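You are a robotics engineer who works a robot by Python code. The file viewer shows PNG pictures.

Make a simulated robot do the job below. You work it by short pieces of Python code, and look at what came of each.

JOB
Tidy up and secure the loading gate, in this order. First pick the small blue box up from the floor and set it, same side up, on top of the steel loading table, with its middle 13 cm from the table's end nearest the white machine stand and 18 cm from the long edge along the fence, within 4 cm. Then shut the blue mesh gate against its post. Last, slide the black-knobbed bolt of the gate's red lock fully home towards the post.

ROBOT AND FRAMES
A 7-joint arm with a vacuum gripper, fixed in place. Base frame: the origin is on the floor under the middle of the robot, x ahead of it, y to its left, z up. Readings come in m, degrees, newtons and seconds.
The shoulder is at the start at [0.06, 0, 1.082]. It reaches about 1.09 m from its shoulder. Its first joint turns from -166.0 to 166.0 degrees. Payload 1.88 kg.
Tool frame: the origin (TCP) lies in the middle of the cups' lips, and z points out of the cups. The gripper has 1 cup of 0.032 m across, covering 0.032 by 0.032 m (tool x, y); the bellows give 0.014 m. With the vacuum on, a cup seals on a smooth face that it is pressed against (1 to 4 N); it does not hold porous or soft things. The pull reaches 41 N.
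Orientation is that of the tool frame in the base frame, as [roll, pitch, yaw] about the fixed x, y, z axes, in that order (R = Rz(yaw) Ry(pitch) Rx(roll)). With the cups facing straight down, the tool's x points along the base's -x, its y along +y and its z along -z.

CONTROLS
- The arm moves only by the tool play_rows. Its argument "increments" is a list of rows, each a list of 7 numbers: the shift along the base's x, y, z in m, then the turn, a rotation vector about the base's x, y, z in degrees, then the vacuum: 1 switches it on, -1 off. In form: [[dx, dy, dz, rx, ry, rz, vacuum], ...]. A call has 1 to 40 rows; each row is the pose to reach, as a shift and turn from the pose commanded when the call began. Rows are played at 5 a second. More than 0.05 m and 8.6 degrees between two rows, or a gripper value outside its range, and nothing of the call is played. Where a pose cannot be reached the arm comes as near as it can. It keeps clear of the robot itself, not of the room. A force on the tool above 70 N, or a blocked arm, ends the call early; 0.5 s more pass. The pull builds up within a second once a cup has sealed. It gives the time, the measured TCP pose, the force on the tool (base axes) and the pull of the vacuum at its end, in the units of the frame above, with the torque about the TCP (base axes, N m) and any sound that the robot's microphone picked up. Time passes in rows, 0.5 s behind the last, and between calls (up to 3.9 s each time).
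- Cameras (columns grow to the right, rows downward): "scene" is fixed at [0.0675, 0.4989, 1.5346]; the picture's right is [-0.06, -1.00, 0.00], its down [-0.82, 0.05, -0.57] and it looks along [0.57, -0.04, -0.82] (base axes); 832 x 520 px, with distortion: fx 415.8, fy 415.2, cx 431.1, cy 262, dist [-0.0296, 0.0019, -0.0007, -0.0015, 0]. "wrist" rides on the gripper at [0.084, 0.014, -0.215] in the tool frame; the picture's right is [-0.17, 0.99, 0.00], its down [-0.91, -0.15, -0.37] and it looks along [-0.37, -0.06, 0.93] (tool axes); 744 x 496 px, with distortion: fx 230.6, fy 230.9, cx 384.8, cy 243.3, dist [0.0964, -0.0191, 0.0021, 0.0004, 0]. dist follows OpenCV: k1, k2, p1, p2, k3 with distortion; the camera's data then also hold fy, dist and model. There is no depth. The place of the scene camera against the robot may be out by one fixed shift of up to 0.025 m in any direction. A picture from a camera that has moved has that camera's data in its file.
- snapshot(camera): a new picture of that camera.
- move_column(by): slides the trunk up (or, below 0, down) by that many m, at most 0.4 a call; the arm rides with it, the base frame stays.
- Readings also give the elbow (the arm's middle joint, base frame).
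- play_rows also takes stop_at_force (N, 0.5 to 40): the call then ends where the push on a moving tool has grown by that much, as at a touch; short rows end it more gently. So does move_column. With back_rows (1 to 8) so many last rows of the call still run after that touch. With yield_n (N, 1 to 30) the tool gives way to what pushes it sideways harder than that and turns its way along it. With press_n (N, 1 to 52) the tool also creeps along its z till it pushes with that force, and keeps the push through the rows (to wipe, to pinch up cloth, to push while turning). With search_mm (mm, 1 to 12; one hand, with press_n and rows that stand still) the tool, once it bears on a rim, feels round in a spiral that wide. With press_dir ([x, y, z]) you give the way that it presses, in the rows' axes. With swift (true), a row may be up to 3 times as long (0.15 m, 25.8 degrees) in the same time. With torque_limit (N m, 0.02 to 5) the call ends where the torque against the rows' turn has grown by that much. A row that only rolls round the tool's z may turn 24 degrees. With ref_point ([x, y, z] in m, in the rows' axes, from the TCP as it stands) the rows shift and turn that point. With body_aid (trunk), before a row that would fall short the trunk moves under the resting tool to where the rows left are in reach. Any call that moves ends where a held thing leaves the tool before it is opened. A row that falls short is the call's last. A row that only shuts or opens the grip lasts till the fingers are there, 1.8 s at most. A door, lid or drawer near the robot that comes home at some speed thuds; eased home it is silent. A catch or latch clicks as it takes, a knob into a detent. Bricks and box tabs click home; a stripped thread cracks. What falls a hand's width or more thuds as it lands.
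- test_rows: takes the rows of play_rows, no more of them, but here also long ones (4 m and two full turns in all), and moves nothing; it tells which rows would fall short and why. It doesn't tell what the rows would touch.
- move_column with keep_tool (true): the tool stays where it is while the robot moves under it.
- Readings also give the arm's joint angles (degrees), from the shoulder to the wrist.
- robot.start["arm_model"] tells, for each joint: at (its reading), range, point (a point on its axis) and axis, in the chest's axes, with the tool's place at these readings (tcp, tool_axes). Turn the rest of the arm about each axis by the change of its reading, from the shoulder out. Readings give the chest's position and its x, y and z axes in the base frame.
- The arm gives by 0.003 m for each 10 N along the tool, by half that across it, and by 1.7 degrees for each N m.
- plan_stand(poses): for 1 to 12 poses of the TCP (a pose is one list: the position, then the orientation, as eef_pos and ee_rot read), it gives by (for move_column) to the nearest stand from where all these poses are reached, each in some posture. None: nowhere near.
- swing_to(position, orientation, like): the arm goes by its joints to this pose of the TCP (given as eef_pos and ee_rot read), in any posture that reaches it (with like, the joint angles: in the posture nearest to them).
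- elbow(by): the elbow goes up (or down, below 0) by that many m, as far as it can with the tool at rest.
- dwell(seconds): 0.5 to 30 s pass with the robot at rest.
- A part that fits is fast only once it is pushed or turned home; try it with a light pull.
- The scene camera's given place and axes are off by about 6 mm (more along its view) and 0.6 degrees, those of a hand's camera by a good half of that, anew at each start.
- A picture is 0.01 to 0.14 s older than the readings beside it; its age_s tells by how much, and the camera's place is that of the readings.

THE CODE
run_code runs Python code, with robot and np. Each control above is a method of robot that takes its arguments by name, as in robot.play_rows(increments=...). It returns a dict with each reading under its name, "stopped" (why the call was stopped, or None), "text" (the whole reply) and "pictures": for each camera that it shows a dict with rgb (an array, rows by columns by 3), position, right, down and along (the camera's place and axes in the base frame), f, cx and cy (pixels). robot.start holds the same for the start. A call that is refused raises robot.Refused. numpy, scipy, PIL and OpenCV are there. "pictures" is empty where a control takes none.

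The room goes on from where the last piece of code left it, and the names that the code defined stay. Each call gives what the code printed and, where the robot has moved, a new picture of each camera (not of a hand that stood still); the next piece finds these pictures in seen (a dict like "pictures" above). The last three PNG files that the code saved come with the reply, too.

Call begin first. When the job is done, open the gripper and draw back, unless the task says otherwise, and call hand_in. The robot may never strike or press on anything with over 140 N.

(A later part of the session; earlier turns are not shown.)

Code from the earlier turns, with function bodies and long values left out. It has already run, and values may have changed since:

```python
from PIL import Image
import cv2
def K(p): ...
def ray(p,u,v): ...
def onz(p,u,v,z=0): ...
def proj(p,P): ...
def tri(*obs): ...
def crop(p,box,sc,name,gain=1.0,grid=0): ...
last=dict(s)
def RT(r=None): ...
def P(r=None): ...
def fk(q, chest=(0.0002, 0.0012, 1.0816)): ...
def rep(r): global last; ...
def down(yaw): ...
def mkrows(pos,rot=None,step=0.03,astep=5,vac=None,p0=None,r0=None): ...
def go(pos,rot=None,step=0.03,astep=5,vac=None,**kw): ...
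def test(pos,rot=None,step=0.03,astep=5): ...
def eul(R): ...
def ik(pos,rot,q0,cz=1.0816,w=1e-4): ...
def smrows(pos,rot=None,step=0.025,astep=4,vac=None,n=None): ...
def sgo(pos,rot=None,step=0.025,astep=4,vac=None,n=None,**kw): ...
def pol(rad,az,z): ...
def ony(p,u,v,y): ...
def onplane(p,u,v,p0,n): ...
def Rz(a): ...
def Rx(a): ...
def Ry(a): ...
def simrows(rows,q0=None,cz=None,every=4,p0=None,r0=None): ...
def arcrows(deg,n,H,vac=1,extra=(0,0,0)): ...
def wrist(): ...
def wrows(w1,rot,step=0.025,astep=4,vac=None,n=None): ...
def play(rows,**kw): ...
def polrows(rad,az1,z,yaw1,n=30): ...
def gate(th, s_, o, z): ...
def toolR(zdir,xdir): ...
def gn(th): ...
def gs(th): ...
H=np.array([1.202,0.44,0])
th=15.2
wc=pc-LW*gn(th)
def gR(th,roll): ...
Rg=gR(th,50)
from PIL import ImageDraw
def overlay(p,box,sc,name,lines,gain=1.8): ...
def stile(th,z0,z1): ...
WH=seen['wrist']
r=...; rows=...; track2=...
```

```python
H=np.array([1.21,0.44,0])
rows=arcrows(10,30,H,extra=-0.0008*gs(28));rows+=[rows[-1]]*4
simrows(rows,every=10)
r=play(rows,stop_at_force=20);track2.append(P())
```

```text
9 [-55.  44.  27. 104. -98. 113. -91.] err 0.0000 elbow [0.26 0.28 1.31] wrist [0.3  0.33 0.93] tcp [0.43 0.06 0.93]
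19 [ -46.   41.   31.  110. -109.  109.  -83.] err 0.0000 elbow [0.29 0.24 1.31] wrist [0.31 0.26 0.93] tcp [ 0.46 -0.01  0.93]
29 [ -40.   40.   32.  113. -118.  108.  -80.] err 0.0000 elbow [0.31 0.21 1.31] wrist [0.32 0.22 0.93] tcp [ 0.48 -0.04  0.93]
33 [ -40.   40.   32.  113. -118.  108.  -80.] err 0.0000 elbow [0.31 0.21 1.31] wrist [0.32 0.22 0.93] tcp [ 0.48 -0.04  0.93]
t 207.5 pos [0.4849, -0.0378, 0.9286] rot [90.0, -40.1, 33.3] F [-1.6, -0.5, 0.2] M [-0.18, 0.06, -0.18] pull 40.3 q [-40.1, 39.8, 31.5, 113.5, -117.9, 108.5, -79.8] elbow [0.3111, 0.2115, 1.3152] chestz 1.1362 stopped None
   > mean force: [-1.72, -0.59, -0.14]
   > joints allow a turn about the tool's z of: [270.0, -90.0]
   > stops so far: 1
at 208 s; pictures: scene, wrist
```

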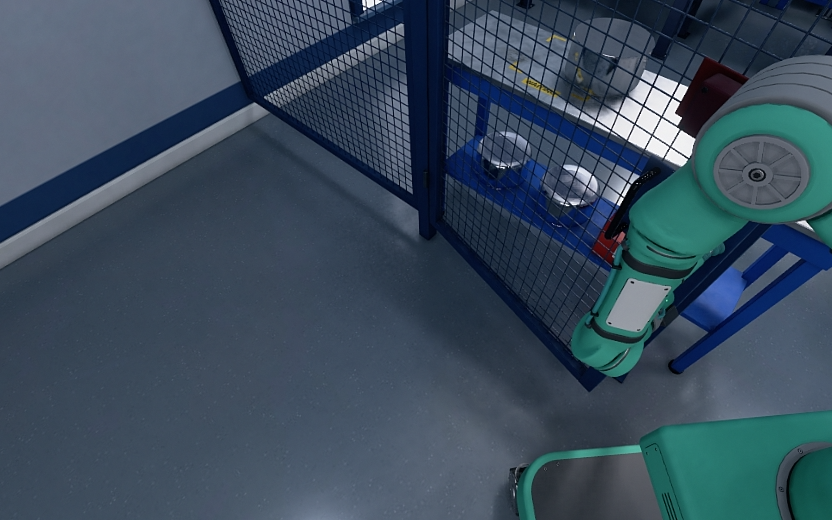

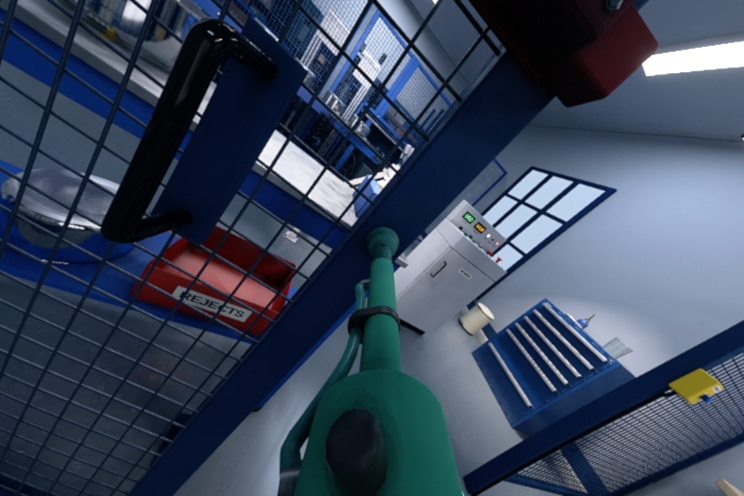

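```python
VAC=-1
th=33.2
n_=RT().apply([0,0,1])
r=play([[0,0,0,0,0,0,-1]]*3+[[*map(float,-n_*0.003*i),0,0,0,-1] for i in range(1,5)])
assert r['pull']<2
H=np.array([1.208,0.44,0])
print(gate(th,0.025,0,0.93),track2)
r=sgo(gate(th,0.025,0.10,0.97),gR(th,50),step=0.02)
rows=smrows(gate(th,0.025,0.12,1.12),gR(th,0));simrows(rows,every=6)
r=play(rows)
```

```text
t 209.7 pos [0.4782, -0.0279, 0.9289] rot [90.0, -40.0, 33.3] F [-0.8, 0.1, 0.5] M [0.02, -0.01, 0.0] pull 0.1 q [-42.2, 39.9, 31.3, 113.2, -115.8, 108.5, -80.3] elbow [0.3012, 0.22, 1.3128] chestz 1.1365 stopped None
   > joints allow a turn about the tool's z of: [270.0, -90.0]
   > stops so far: 1
[ 0.4883 -0.0417  0.93  ] [array([0.371 , 0.2102, 0.9294]), array([0.4119, 0.0949, 0.9291]), array([ 0.4849, -0.0378,  0.9286])]
t 211.4 pos [0.4336, 0.0421, 0.9708] rot [90.0, -40.0, 33.2] F [0.4, -0.6, 0.1] M [0.0, -0.03, 0.01] pull 0.0 q [-55.3, 35.2, 28.2, 114.8, -103.7, 110.4, -87.3] elbow [0.2379, 0.2545, 1.3518] chestz 1.1365 stopped None
   > joints allow a turn about the tool's z of: [280.0, -80.0]
   > stops so far: 1
5 [ -56.   30.   27.  117. -104.  113.  -80.] err 0.0000 elbow [0.22 0.24 1.38] wrist [0.26 0.3  1.01] tcp [0.43 0.05 1.01]
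11 [ -57.   20.   25.  121. -106.  118.  -68.] err 0.0000 elbow [0.19 0.2  1.44] wrist [0.26 0.31 1.07] tcp [0.43 0.05 1.07]
17 [ -58.   14.   23.  122. -108.  122.  -61.] err 0.0000 elbow [0.17 0.17 1.46] wrist [0.26 0.31 1.12] tcp [0.42 0.06 1.12]
18 [ -58.   14.   23.  122. -109.  122.  -61.] err 0.0000 elbow [0.17 0.17 1.46] wrist [0.26 0.31 1.12] tcp [0.42 0.06 1.12]
t 215.6 pos [0.4218, 0.0589, 1.1195] rot [-177.7, -89.8, -58.9] F [0.1, 0.1, 0.4] M [-0.01, -0.02, 0.01] pull 0.1 q [-58.3, 13.1, 23.8, 122.3, -108.5, 121.9, -60.9] elbow [0.1638, 0.1671, 1.4665] chestz 1.1365 stopped None
   > joints allow a turn about the tool's z of: [260.0, -110.0]
   > stops so far: 1
at 216 s; pictures: scene, wrist
```

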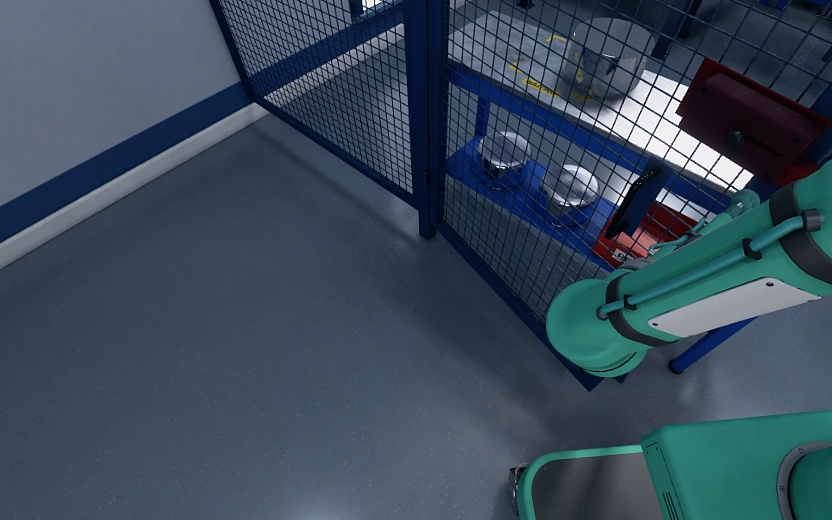

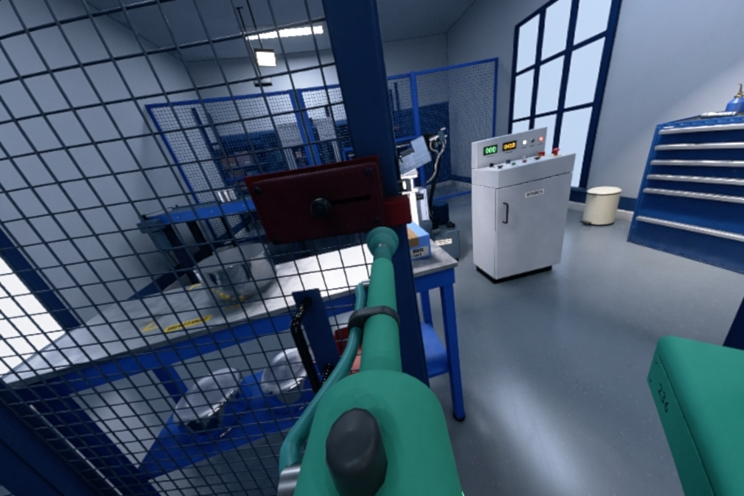

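```python
WI=seen['wrist'];SI=seen['scene']
crop(WI,(235,140,435,260),6,'a.png',2.2,10)
crop(SI,(665,45,832,200),6,'b.png',2.2,10)
rows=smrows(gate(th,0.025,0.06,1.27),gR(th,0));simrows(rows,every=6)
r=play(rows)
```

```text
5 [ -53.    2.   17.  127. -118.  126.  -77.] err 0.0000 elbow [0.12 0.08 1.51] wrist [0.28 0.28 1.22] tcp [0.44 0.03 1.22]
9 [ -49.   -4.   14.  127. -122.  126.  -86.] err 0.0000 elbow [0.1  0.05 1.52] wrist [0.29 0.26 1.27] tcp [0.46 0.01 1.27]
t 218.7 pos [0.457, 0.0086, 1.2707] rot [-7.2, -89.7, 130.6] F [-0.2, -0.3, 0.8] M [0.01, -0.02, -0.04] pull 0.1 q [-49.0, -2.7, 11.7, 128.4, -122.7, 125.5, -85.7] elbow [0.1005, 0.0472, 1.5268] chestz 1.1365 stopped None
   > joints allow a turn about the tool's z of: [270.0, -80.0]
   > stops so far: 1
at 219 s; pictures: scene, wrist, a.png, b.png
```

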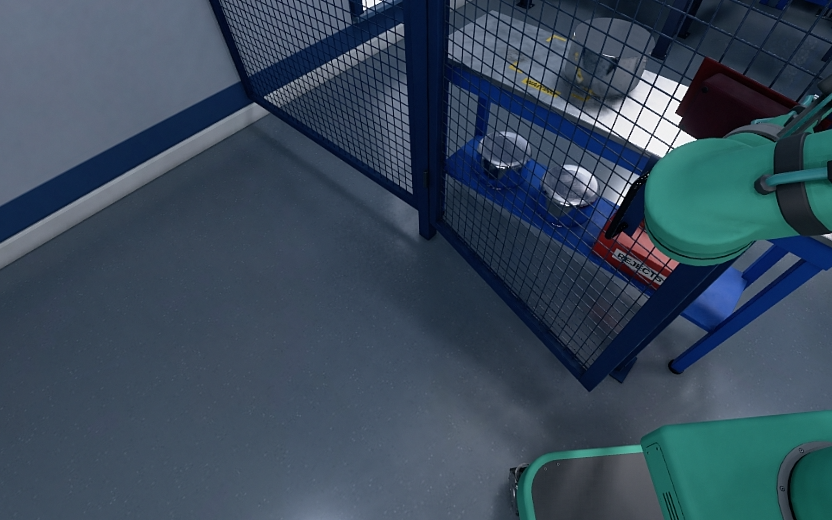

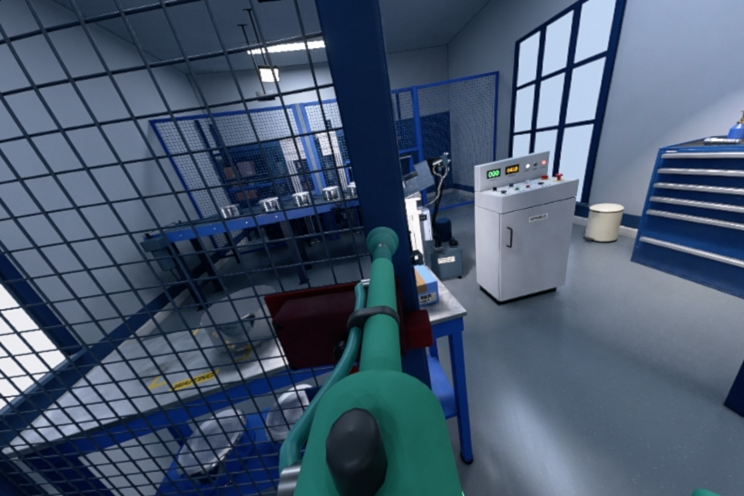

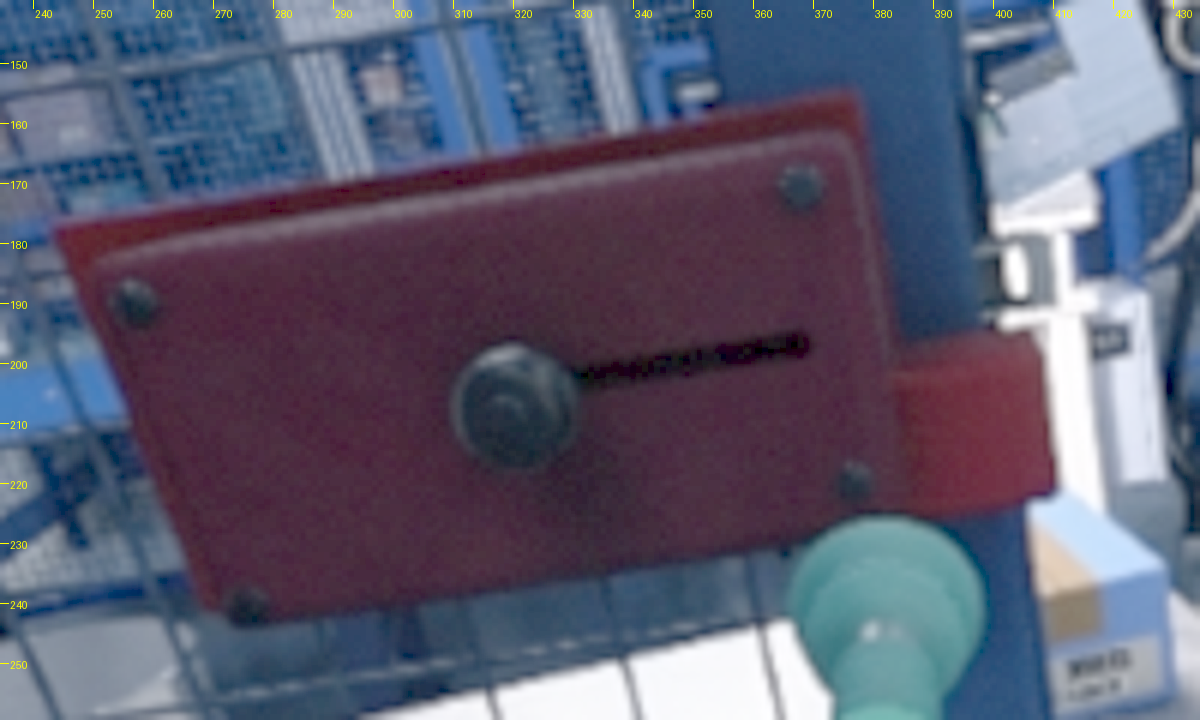

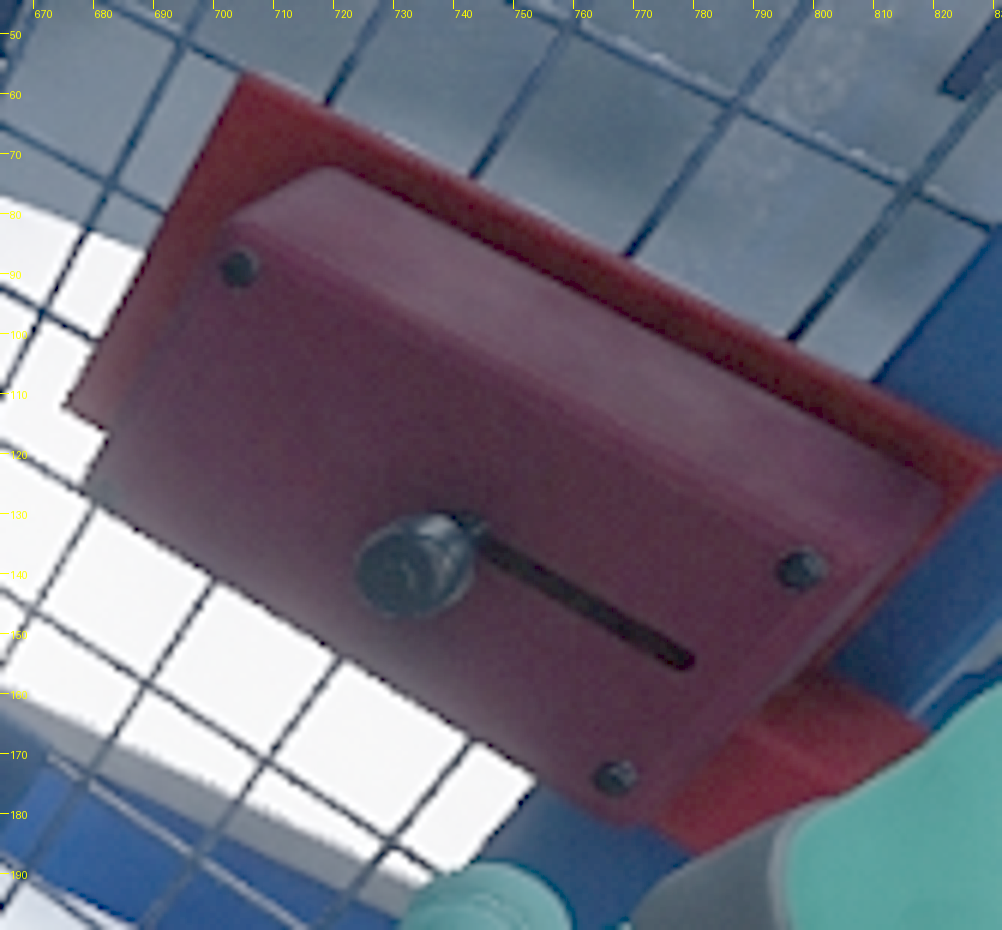

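```python
def ing(X,th): 
    v=Rz(-th).apply(np.array(X)-H)+H; return np.array([v[0]-0.317,v[1]-0.431,v[2]])
for nm,a,b in [('knob',(319,207.5),(732,140)),('slot end',(369,196.7),(780,155)),('screw tr',(367.8,170.5),(798,139)),('screw tl',(256.5,190),(704,89.3)),('screw br',(376.8,219.5),(767,174)),('plate tl',(243.5,177.5),(705,56.5))]:
    X,e=tri((WI,*a),(SI,*b));print(nm,X,e,ing(X,th))
q=last['joint angles']
for t_ in (33,38,42,45,48):
    q,e=ik(gate(t_,0.025,0,1.27),gR(t_,0),q,1.1366);pts,_=fk(q,(0.0002,0.0012,1.1366))
    print(t_,np.round(q),round(e,4),'elbow',np.round(pts[3],2),'wrist',np.round(pts[5],2))
r=sgo(gate(th,0.025,0.022,1.27),gR(th,0),step=0.012)
VAC=1
r=go(gate(th,0.025,-0.012,1.27),gR(th,0),step=0.0025,stop_at_force=3)
r=rep(robot.play_rows(increments=[[0,0,0,0,0,0,1]]*6))
```

```text
knob [0.5126 0.0462 1.1547] [0.0047, 0.0047] [0.0935 0.0602 1.1547]
slot end [ 0.4864 -0.0178  1.1494] [0.0042, 0.0042] [0.0366 0.0211 1.1494]
screw tr [ 0.48   -0.0168  1.1826] [0.0037, 0.0037] [0.0317 0.0254 1.1826]
screw tl [0.5899 0.0686 1.1839] [0.0045, 0.0045] [0.1704 0.0367 1.1839]
screw br [ 0.4824 -0.0193  1.1165] [0.0037, 0.0037] [0.0324 0.022  1.1165]
plate tl [0.6514 0.0469 1.1991] [0.0047, 0.0047] [ 0.21   -0.0151  1.1991]
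33 [ -40.   -6.   14.  129. -124.  116.  -81.] 0.0 elbow [0.1  0.03 1.52] wrist [0.32 0.22 1.27]
38 [ -26.  -10.   17.  131. -129.   99.  -72.] 0.0 elbow [0.08 0.01 1.52] wrist [0.34 0.14 1.27]
42 [ -15.  -11.   18.  130. -135.   85.  -64.] 0.0 elbow [0.09 0.01 1.52] wrist [0.37 0.08 1.27]
45 [  -7.   -9.   18.  128. -142.   77.  -58.] 0.0 elbow [0.1  0.   1.52] wrist [0.39 0.04 1.27]
48 [   1.   -7.   19.  124. -149.   69.  -51.] 0.0 elbow [ 0.12 -0.    1.52] wrist [ 0.41 -0.    1.27]
t 220.1 pos [0.4741, -0.024, 1.2687] rot [171.9, -90.0, -48.9] F [-0.4, 0.8, 0.3] M [0.0, 0.0, -0.01] pull 0.1 q [-43.1, -4.5, 12.2, 129.7, -122.9, 119.2, -82.6] elbow [0.0975, 0.0318, 1.5259] chestz 1.1365 stopped None
   > joints allow a turn about the tool's z of: [260.0, -90.0]
   > stops so far: 1
t 222.0 pos [0.4834, -0.0329, 1.2696] rot [114.5, -89.9, 8.3] F [3.0, 0.9, -0.4] M [0.01, -0.02, -0.25] pull 40.6 q [-40.5, -4.4, 12.3, 129.4, -123.3, 116.9, -81.6] elbow [0.0986, 0.0325, 1.5237] chestz 1.1369 stopped stopped in row 7: the force on the tool changed by as much as was asked; the commanded pose now lies on the row's line, as far along as the tool got
   > joints allow a turn about the tool's z of: [260.0, -90.0]
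   > stops so far: 1
   > stopped in row 7: the force on the tool changed by as much as was asked; the commanded pose now lies on the row's line, as far along as the tool got
t 223.3 pos [0.4833, -0.0327, 1.2696] rot [109.0, -89.8, 13.7] F [3.1, 1.5, -0.6] M [-0.03, -0.01, -0.21] pull 40.7 q [-40.6, -4.4, 12.3, 129.4, -123.3, 116.9, -81.6] elbow [0.0986, 0.0325, 1.5237] chestz 1.1369 stopped None
   > mean force: [2.72, 1.37, -0.06]
   > joints allow a turn about the tool's z of: [260.0, -90.0]
   > stops so far: 1
at 223 s; pictures: scene, wrist
```

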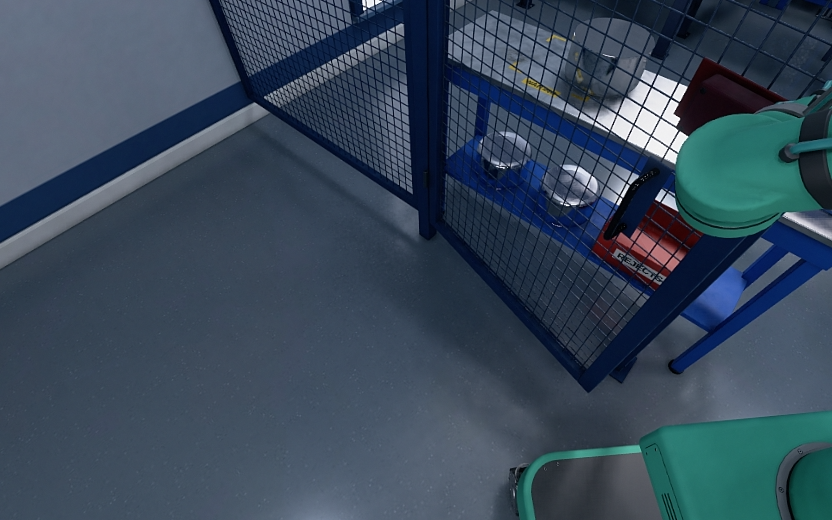

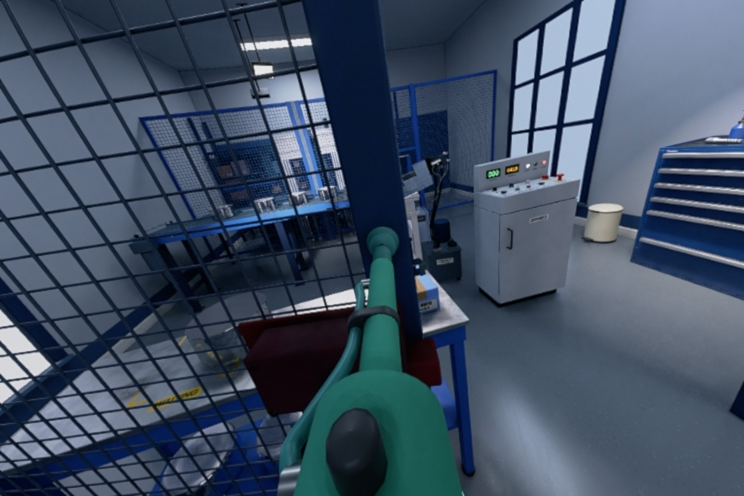

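```python
def thnow():
    z=RT().apply([0,0,1]);return np.degrees(np.arctan2(z[0],-z[1]))
rows=arcrows(9,30,H,extra=0.0005*gs(38));rows+=[rows[-1]]*4
r=play(rows,stop_at_force=15);print(thnow())
```

```text
t 231.1 pos [0.5638, -0.1406, 1.2694] rot [-4.1, -89.9, 135.9] F [-2.9, -1.8, 0.0] M [-0.02, 0.01, -0.2] pull 40.1 q [-15.5, -8.8, 14.2, 132.5, -135.2, 86.3, -64.2] elbow [0.0844, 0.0081, 1.5243] chestz 1.1368 stopped None
   > mean force: [-2.11, -1.67, 0.02]
   > joints allow a turn about the tool's z of: [240.0, -100.0]
   > stops so far: 1
41.79999377663091
at 231 s; pictures: scene, wrist
```

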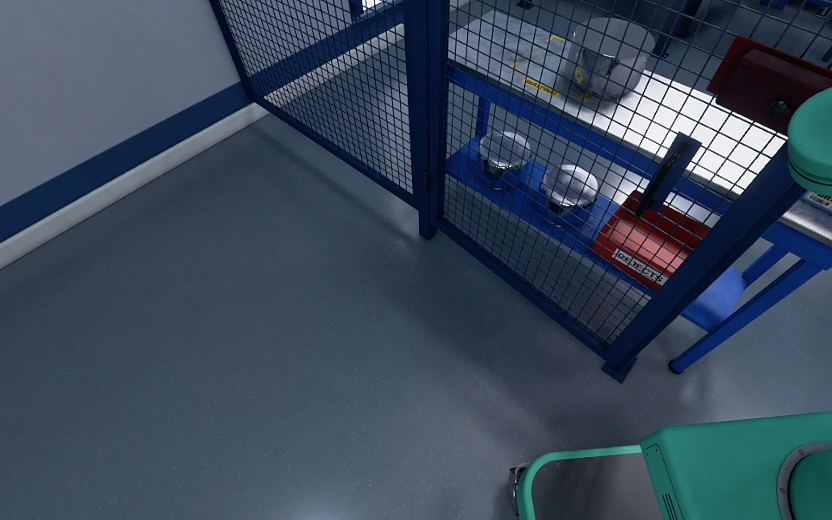

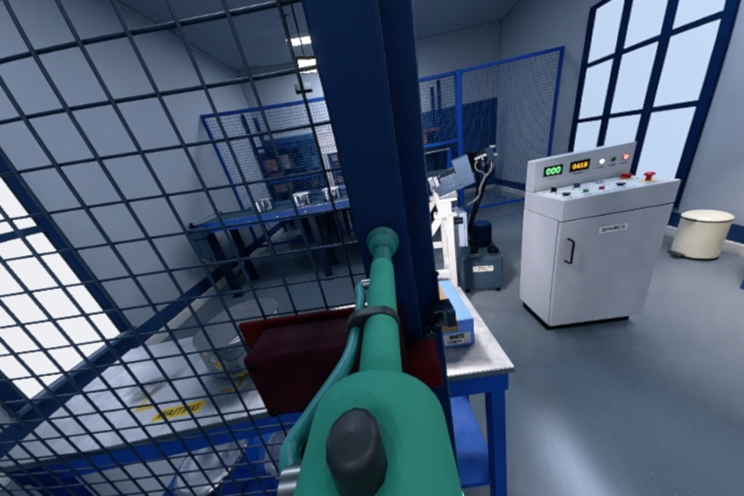

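```python
def linarc(deg,n,H,vac=1):
    p0=P();c=np.array([H[0],H[1],p0[2]])
    return [[*map(float,Rz(deg*i/n).apply(p0-c)+c-p0),0,0,float(deg*i/n),vac] for i in range(1,n+1)]
rows=linarc(5.5,40,np.array([1.212,0.44]))
r=play(rows,stop_at_force=8);print(thnow())
r=rep(robot.dwell(seconds=1));F=np.array(r['contact_force']);print('push',-F@gn(thnow()),'along',F@gs(thnow()))
```

```text
t 239.0 pos [0.6133, -0.1933, 1.2701] rot [-1.0, -89.9, 137.7] F [-3.2, -4.4, 0.5] M [-0.05, 0.06, -0.09] pull 40.2 q [-2.5, -6.5, 15.2, 128.7, -145.8, 73.0, -53.7] elbow [0.1076, 0.0009, 1.5247] chestz 1.1368 stopped stopped in row 37: the force on the tool changed by as much as was asked; the commanded pose now lies on the row's line, as far along as the tool got
   > joints allow a turn about the tool's z of: [230.0, -120.0]
   > stops so far: 1
   > stopped in row 37: the force on the tool changed by as much as was asked; the commanded pose now lies on the row's line, as far along as the tool got
46.69999847722024
t 240.0 pos [0.6134, -0.1934, 1.2701] rot [-9.4, -90.0, 146.1] F [-5.2, -4.2, -0.2] M [0.03, -0.12, -0.14] pull 40.7 q [-2.3, -6.6, 15.1, 128.8, -145.8, 72.5, -53.5] elbow [0.1051, 0.0016, 1.5229] chestz 1.1368 stopped None
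   > mean force: [-4.93, -3.67, 0.07]
   > stops so far: 1
push 0.9039812575225133 along -6.622901017382641
at 240 s; pictures: scene, wrist
```

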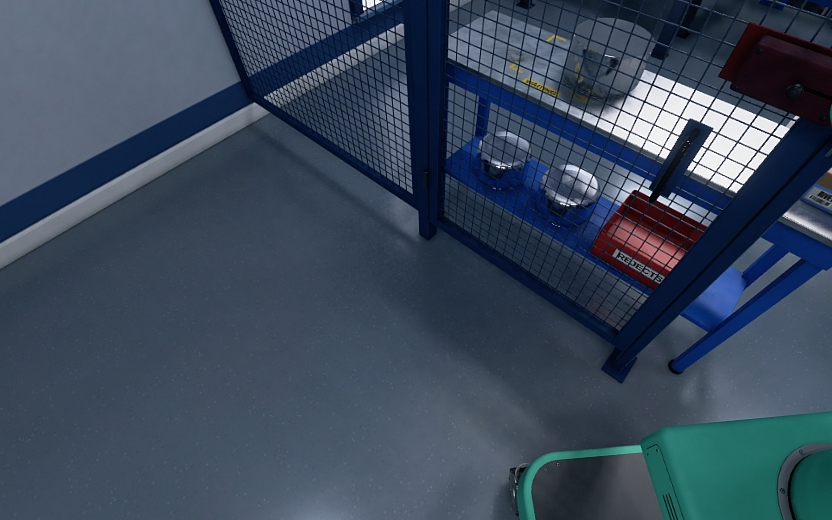

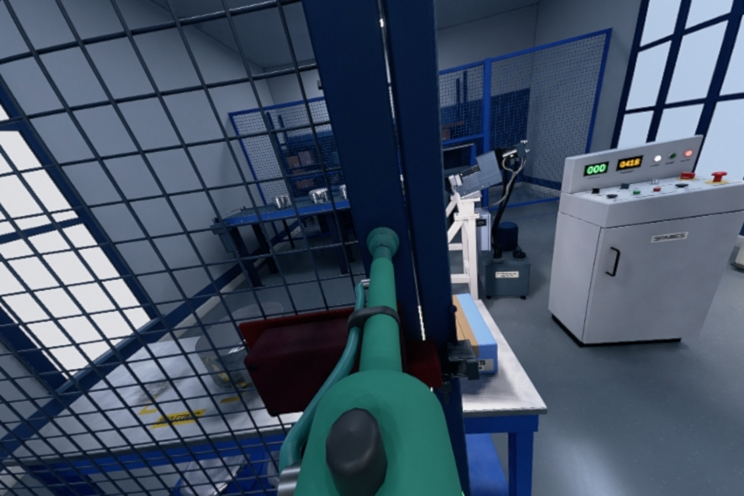

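```python
t_=thnow()
for k in range(2):
    d=0.0015*gn(t_)-0.0006*gs(t_)
    r=rep(robot.play_rows(increments=[[*map(float,d*min(i,4)/4),0,0,0,1] for i in range(1,10)]))
    F=np.array(r['contact_force']);print('push',-F@gn(t_),'along',F@gs(t_))
    if -F@gn(t_)>8: break
```

```text
t 241.8 pos [0.6137, -0.1937, 1.2701] rot [175.6, -89.9, -38.8] F [-5.3, -2.1, -0.3] M [0.06, -0.17, -0.13] pull 40.9 q [-2.2, -6.6, 15.2, 128.8, -146.0, 72.3, -53.4] elbow [0.1051, 0.0016, 1.5229] chestz 1.1368 stopped None
   > mean force: [-4.96, -1.72, 0.04]
   > joints allow a turn about the tool's z of: [230.0, -120.0]
   > stops so far: 1
push 2.4169770744357244 along -5.163160061595236
t 243.7 pos [0.6144, -0.1943, 1.2696] rot [5.0, -90.0, 131.9] F [-4.8, 0.5, 0.4] M [0.04, -0.16, -0.15] pull 40.7 q [-2.0, -6.6, 15.2, 128.7, -146.1, 72.1, -53.2] elbow [0.1051, 0.0016, 1.5229] chestz 1.1368 stopped None
   > mean force: [-4.87, 0.66, 0.07]
   > joints allow a turn about the tool's z of: [230.0, -120.0]
   > stops so far: 1
push 3.836218413218298 along -2.9280417152228013
at 244 s; pictures: scene, wrist
```

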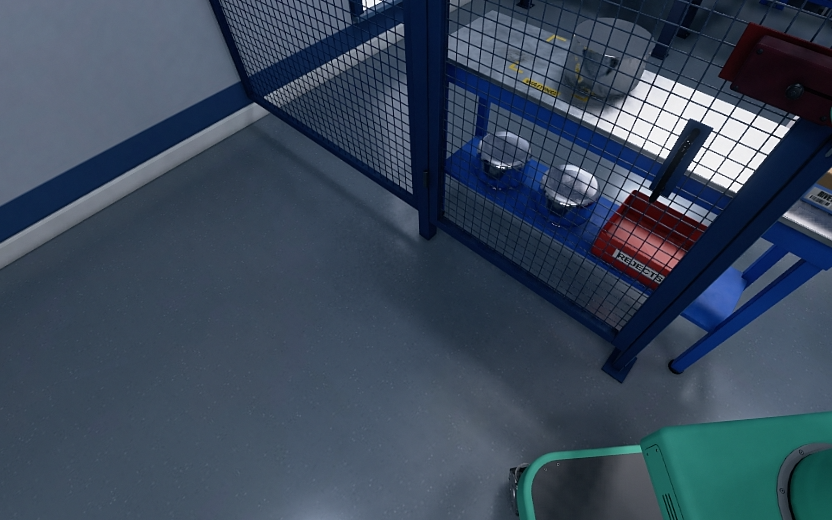

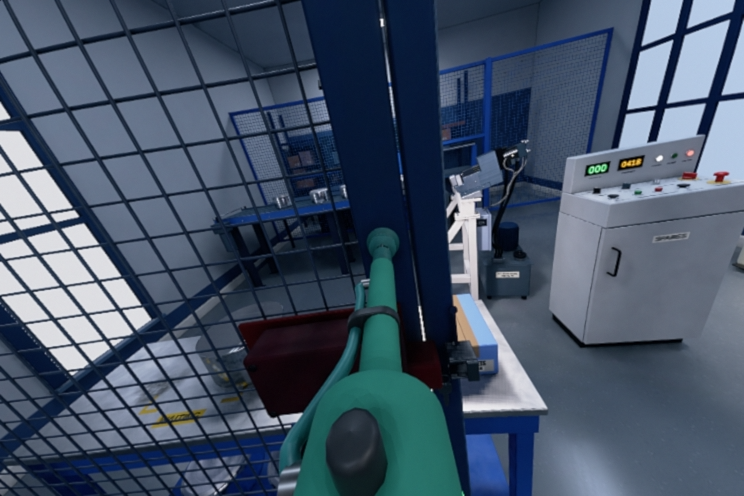

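```python
Sa=seen['scene']
for k in range(4):
    d=0.0015*gn(t_)-0.0002*gs(t_)
    r=rep(robot.play_rows(increments=[[*map(float,d*min(i,3)/3),0,0,0,1] for i in range(1,8)]))
    F=np.array(r['contact_force']);print('push',-F@gn(t_),'along',F@gs(t_))
    if -F@gn(t_)>9: break
Sb=robot.snapshot(camera='scene')['pictures']['scene']
def shift(A,B,box):
    g=lambda p:np.float32(cv2.cvtColor(p['rgb'],cv2.COLOR_RGB2GRAY)[box[1]:box[3],box[0]:box[2]])
    M=np.eye(2,3,dtype=np.float32)
    cc,M=cv2.findTransformECC(g(A),g(B),M,cv2.MOTION_TRANSLATION,(3,100,1e-6),None,1);return M[:,2],cc
print(shift(Sa,Sb,(715,15,800,100)),shift(Sa,Sb,(670,110,720,180)))
```

```text
t 245.2 pos [0.6153, -0.1956, 1.2704] rot [134.9, -90.0, 1.9] F [-3.9, 2.1, 0.2] M [0.1, -0.27, -0.14] pull 41.1 q [-1.8, -6.6, 15.2, 128.7, -146.2, 71.9, -53.1] elbow [0.1045, 0.0029, 1.5243] chestz 1.1358 stopped None
   > mean force: [-4.27, 3.24, -0.02]
   > joints allow a turn about the tool's z of: [230.0, -120.0]
   > stops so far: 1
push 4.278532296010611 along -1.146368785336626
t 246.7 pos [0.6171, -0.196, 1.269] rot [28.4, -90.0, 108.7] F [-5.8, 6.0, 0.2] M [0.09, -0.2, -0.09] pull 40.6 q [-1.6, -6.4, 15.2, 128.5, -146.4, 71.8, -52.9] elbow [0.109, 0.0001, 1.5239] chestz 1.1358 stopped None
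   > mean force: [-6.21, 5.06, -0.02]
   > joints allow a turn about the tool's z of: [230.0, -120.0]
   > stops so far: 1
push 8.33599211197608 along 0.3888900989644797
t 248.2 pos [0.6182, -0.197, 1.2698] rot [-77.4, -89.9, -145.5] F [-7.0, 3.2, -0.2] M [0.09, -0.2, -0.07] pull 40.9 q [-1.5, -6.3, 15.2, 128.3, -146.5, 71.6, -52.9] elbow [0.1074, -0.0006, 1.5261] chestz 1.1358 stopped None
   > mean force: [-7.21, 3.9, -0.28]
   > joints allow a turn about the tool's z of: [230.0, -120.0]
   > stops so far: 1
push 7.289028032968077 along -2.471855645988561
t 249.7 pos [0.6168, -0.1979, 1.2693] rot [41.7, -90.0, 95.4] F [-4.5, 4.1, 0.0] M [0.14, -0.18, -0.06] pull 40.6 q [-1.3, -6.2, 15.3, 128.2, -146.7, 71.5, -52.7] elbow [0.1068, 0.0023, 1.5228] chestz 1.1358 stopped None
   > mean force: [-7.01, 5.52, -0.02]
   > joints allow a turn about the tool's z of: [230.0, -120.0]
   > stops so far: 1
push 6.0868326564596895 along -0.10231428177863135
(array([0.0014, 0.0092], dtype=float32), 0.9980952433420021) (array([-0.0008,  0.0003], dtype=float32), 0.9999427942020719)
at 250 s; pictures: scene, wrist
```

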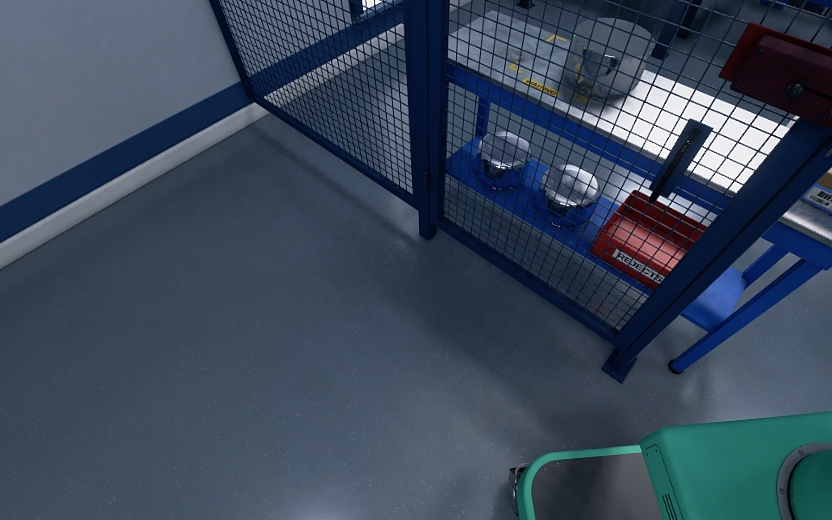

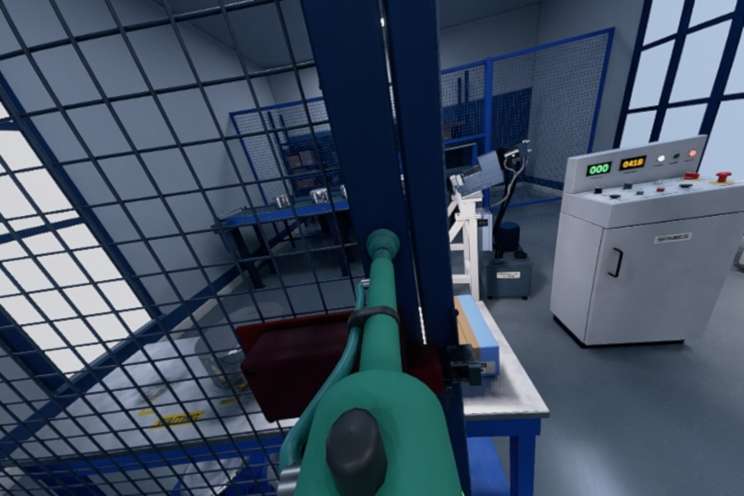

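```python
VAC=-1
TH=46.6
print(ing([0.6137,-0.1937,1.27],TH))
r=play([[0,0,0,0,0,0,-1]]*5+[[*map(float,-gn(TH)*0.002*i),0,0,0,-1] for i in range(1,13)])
assert r['pull']<2
r=sgo(gate(TH,0.0,0.12,1.26),gR(TH,0),step=0.02)
rows=smrows(gate(TH,0.0,0.11,1.09),gR(TH,0));simrows(rows,every=6)
r=play(rows)
Sc=robot.snapshot(camera='scene')['pictures']['scene'];print(shift(Sa,Sc,(670,110,720,180)))
```

```text
[0.0222 0.0054 1.27  ]
t 254.0 pos [0.6044, -0.1858, 1.269] rot [60.3, -89.8, 76.6] F [0.7, -0.2, -0.9] M [0.02, 0.0, -0.01] pull 0.1 q [-4.2, -8.6, 15.3, 130.7, -144.9, 73.8, -54.6] elbow [0.0933, 0.0014, 1.5222] chestz 1.1355 stopped None
   > joints allow a turn about the tool's z of: [230.0, -110.0]
   > stops so far: 1
t 256.0 pos [0.5142, -0.1291, 1.2615] rot [-122.7, -89.6, -100.6] F [0.5, -0.4, 0.1] M [0.04, -0.02, -0.01] pull 0.0 q [-18.9, -20.0, 14.8, 141.6, -135.1, 84.3, -64.2] elbow [0.0185, -0.0157, 1.5136] chestz 1.1244 stopped None
   > joints allow a turn about the tool's z of: [70.0, -110.0]
   > stops so far: 1
5 [ -18.   -8.   24.  142. -145.   95.  -49.] err 0.0000 elbow [0.12 0.02 1.5 ] wrist [0.3  0.08 1.16] tcp [ 0.52 -0.13  1.16]
10 [ -17.    6.   27.  139. -153.  105.  -39.] err 0.0000 elbow [0.22 0.05 1.46] wrist [0.3  0.07 1.09] tcp [ 0.52 -0.14  1.09]
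t 258.5 pos [0.5239, -0.139, 1.0893] rot [18.9, -89.8, 117.6] F [0.0, -0.3, -0.1] M [0.03, -0.03, -0.04] pull 0.0 q [-16.4, -1.1, 33.8, 135.8, -151.4, 101.9, -41.6] elbow [0.1923, 0.0418, 1.4552] chestz 1.1124 stopped None
   > joints allow a turn about the tool's z of: [200.0, -130.0]
   > stops so far: 1
(array([ 0.0019, -0.0013], dtype=float32), 0.9999273761966844)
at 258 s; pictures: scene, wrist
```

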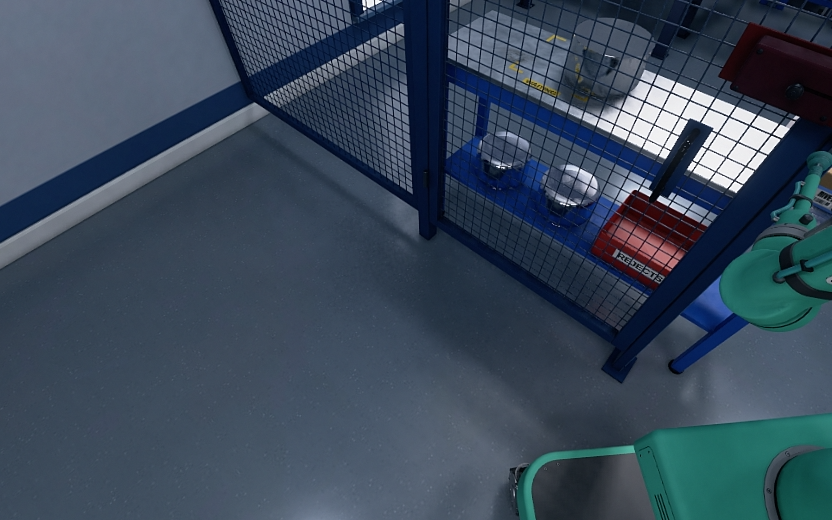

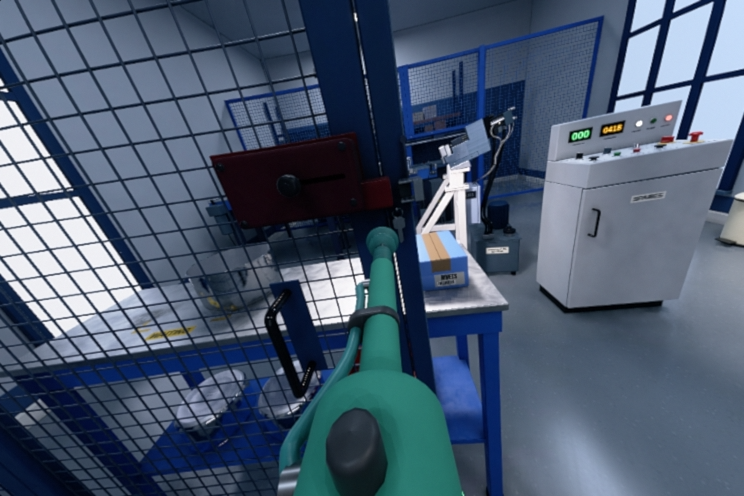

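```python
WJ=seen['wrist'];SJ=seen['scene']
crop(WJ,(200,115,440,255),5.5,'a.png',2.2,10)
crop(SJ,(712,10,832,135),7,'b.png',2.2,10)
rows=smrows(gate(TH,0.19,0.11,1.12),gR(TH,0));simrows(rows,every=6)
r=play(rows)
WK=robot.snapshot(camera='wrist')['pictures']['wrist']
crop(WK,(330,120,570,260),5.5,'c.png',2.2,10)
```

```text
5 [ -25.    6.   29.  125. -141.  100.  -49.] err 0.0000 elbow [0.21 0.07 1.45] wrist [0.37 0.14 1.1 ] tcp [ 0.59 -0.07  1.1 ]
11 [ -30.   15.   24.  112. -135.   98.  -58.] err 0.0000 elbow [0.24 0.1  1.43] wrist [0.43 0.21 1.12] tcp [0.65 0.   1.12]
t 261.3 pos [0.6527, -0.0001, 1.12] rot [33.7, -89.8, 102.9] F [0.0, 0.5, 0.2] M [0.01, 0.02, -0.02] pull 0.1 q [-29.5, 13.7, 25.6, 111.3, -135.1, 98.3, -58.5] elbow [0.2341, 0.0966, 1.4322] chestz 1.1124 stopped None
   > joints allow a turn about the tool's z of: [240.0, -110.0]
   > stops so far: 1
at 261 s; pictures: scene, wrist, a.png, b.png, c.png
```

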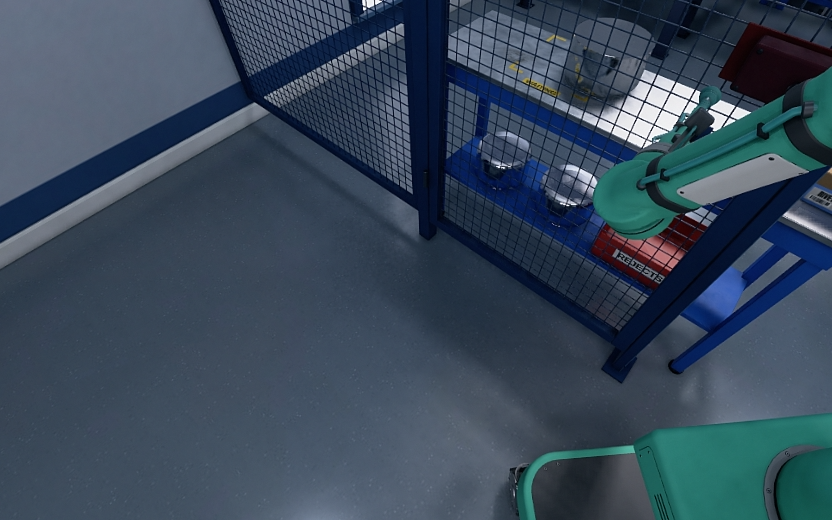

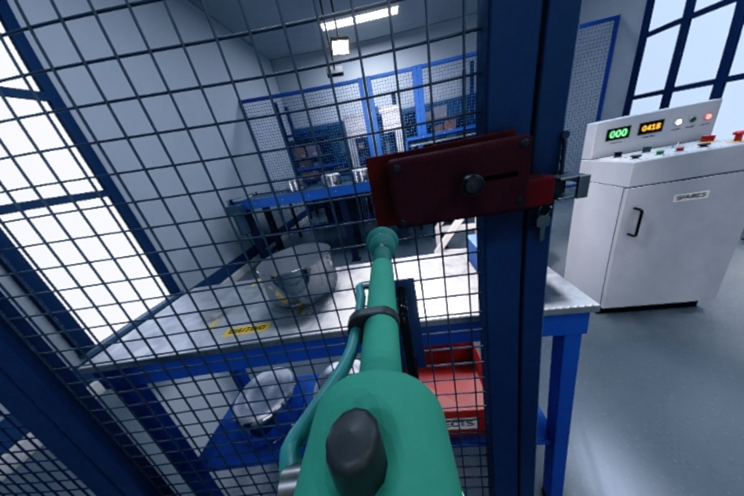

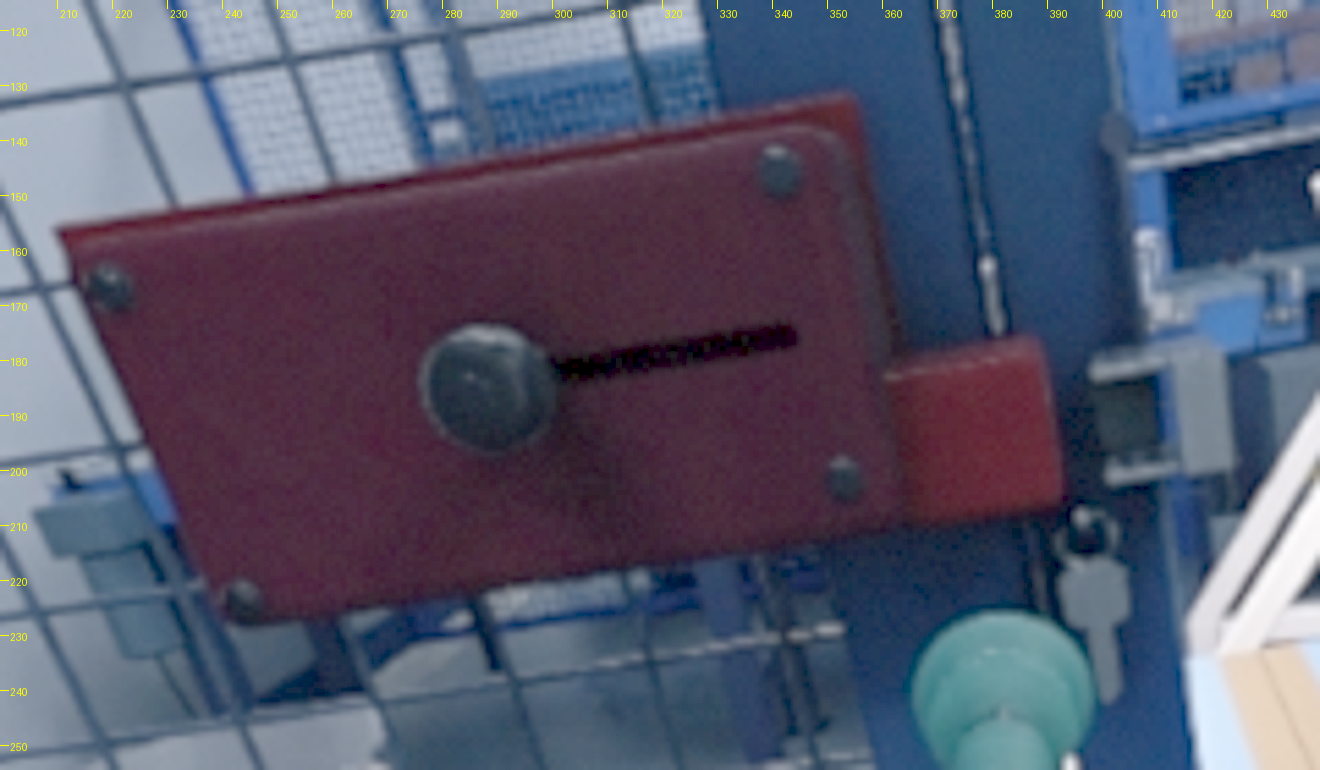

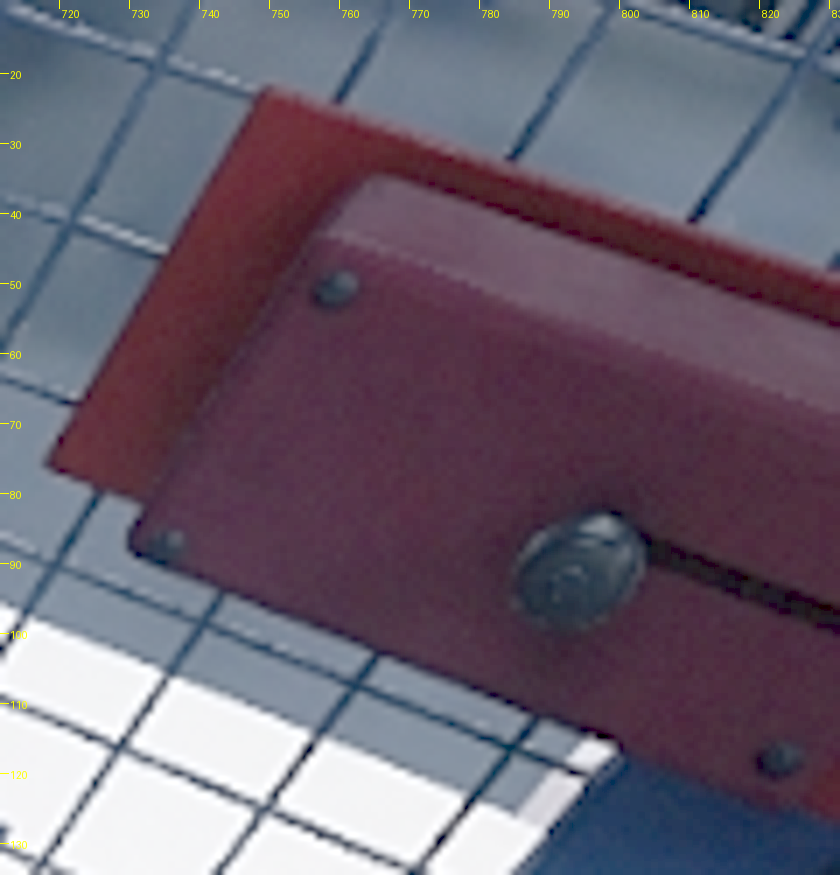

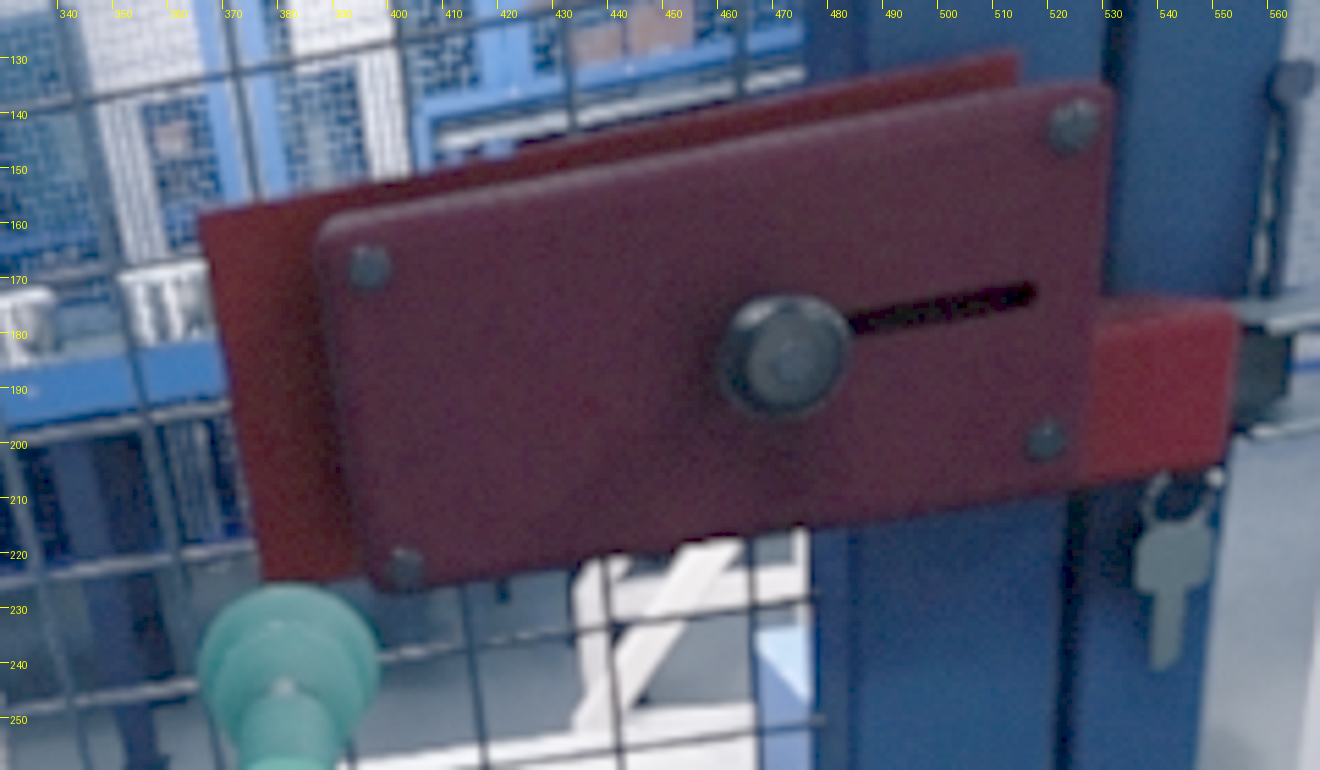

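```python
for du in (0,3.2):
  print('du',du)
  for nm,a,b in [('knob top',(287,185.5),(473,186)),('slot end',(344.3,175),(518,172.7)),('screw tr',(341,145.3),(524.7,142.3)),('screw tl',(219.7,166.7),(396.7,168)),('screw br',(352.8,201.5),(519.7,199.3)),('screw bl',(243.5,224),(403,222.5)),('nose tr',(388.5,177.5),(554.5,177))]:
    X,e=tri((WJ,a[0]+du,a[1]),(WK,b[0]+du,b[1]));print(nm,X,e,ing(X,TH))
```

```text
du 0
knob top [ 0.608  -0.096   1.1539] [0.0009, 0.0009] [0.0893 0.0766 1.1539]
slot end [ 0.5875 -0.1533  1.1541] [0.0003, 0.0003] [0.0336 0.0522 1.1541]
screw tr [ 0.5839 -0.1553  1.1838] [0.0002, 0.0002] [0.0297 0.0534 1.1838]
screw tl [ 0.6787 -0.0606  1.182 ] [0.0001, 0.0001] [0.1637 0.0496 1.182 ]
screw br [ 0.5847 -0.1548  1.1241] [0.0001, 0.0001] [0.0306 0.0532 1.1241]
screw bl [ 0.6798 -0.0596  1.1175] [0.0002, 0.0002] [0.165  0.0495 1.1175]
nose tr [ 0.5658 -0.199   1.1404] [0.0018, 0.0018] [-0.0145  0.0366  1.1404]
du 3.2
knob top [ 0.6058 -0.0983  1.1534] [0.001, 0.001] [0.0861 0.0767 1.1534]
slot end [ 0.5853 -0.156   1.1535] [0.0003, 0.0003] [0.0301 0.0519 1.1535]
screw tr [ 0.5819 -0.1578  1.1832] [0.0003, 0.0003] [0.0264 0.0532 1.1832]
screw tl [ 0.6759 -0.0628  1.1815] [0.0001, 0.0001] [0.1601 0.0501 1.1815]
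screw br [ 0.5824 -0.1577  1.1234] [0.0001, 0.0001] [0.0269 0.0529 1.1234]
screw bl [ 0.6768 -0.0621  1.117 ] [0.0002, 0.0002] [0.1612 0.05   1.117 ]
nose tr [ 0.5636 -0.2021  1.1397] [0.0018, 0.0018] [-0.0182  0.036   1.1397]
at 261 s; pictures: none, as the robot has not moved
```

```python
ZK=1.153
r=sgo(gate(TH,0.130,0.10,ZK),gR(TH,0),step=0.015)
r=sgo(gate(TH,0.130,0.068,ZK),gR(TH,0),step=0.008)
r=go(gate(TH,0.130,0.040,ZK),gR(TH,0),step=0.002,stop_at_force=2)
print(ing(P(),TH))
```

```text
t 263.1 pos [0.6171, -0.0496, 1.1538] rot [174.0, -89.5, -37.5] F [-0.2, 1.1, -0.2] M [-0.01, 0.03, 0.0] pull 0.0 q [-25.4, 3.3, 25.3, 120.6, -136.5, 94.3, -57.5] elbow [0.1877, 0.0599, 1.4648] chestz 1.1124 stopped None
   > joints allow a turn about the tool's z of: [240.0, -110.0]
   > stops so far: 1
t 264.8 pos [0.6453, -0.0725, 1.1519] rot [-127.9, -89.6, -95.5] F [0.1, -0.2, 0.5] M [0.01, 0.0, 0.0] pull 0.1 q [-20.8, 5.5, 25.4, 117.8, -139.6, 91.6, -55.7] elbow [0.2054, 0.0575, 1.4583] chestz 1.1124 stopped None
   > joints allow a turn about the tool's z of: [230.0, -110.0]
   > stops so far: 1
t 267.6 pos [0.6562, -0.0849, 1.1516] rot [54.4, -89.8, 82.7] F [-1.6, 1.5, -0.3] M [0.0, -0.01, 0.0] pull 0.0 q [-18.3, 6.1, 25.5, 116.9, -141.5, 90.0, -55.1] elbow [0.2114, 0.0491, 1.4562] chestz 1.1124 stopped stopped in row 11: the force on the tool changed by as much as was asked; the commanded pose now lies on the row's line, as far along as the tool got
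   > joints allow a turn about the tool's z of: [230.0, -110.0]
   > stops so far: 1
   > stopped in row 11: the force on the tool changed by as much as was asked; the commanded pose now lies on the row's line, as far along as the tool got
[0.1305 0.0493 1.1516]
at 268 s; pictures: scene, wrist
```

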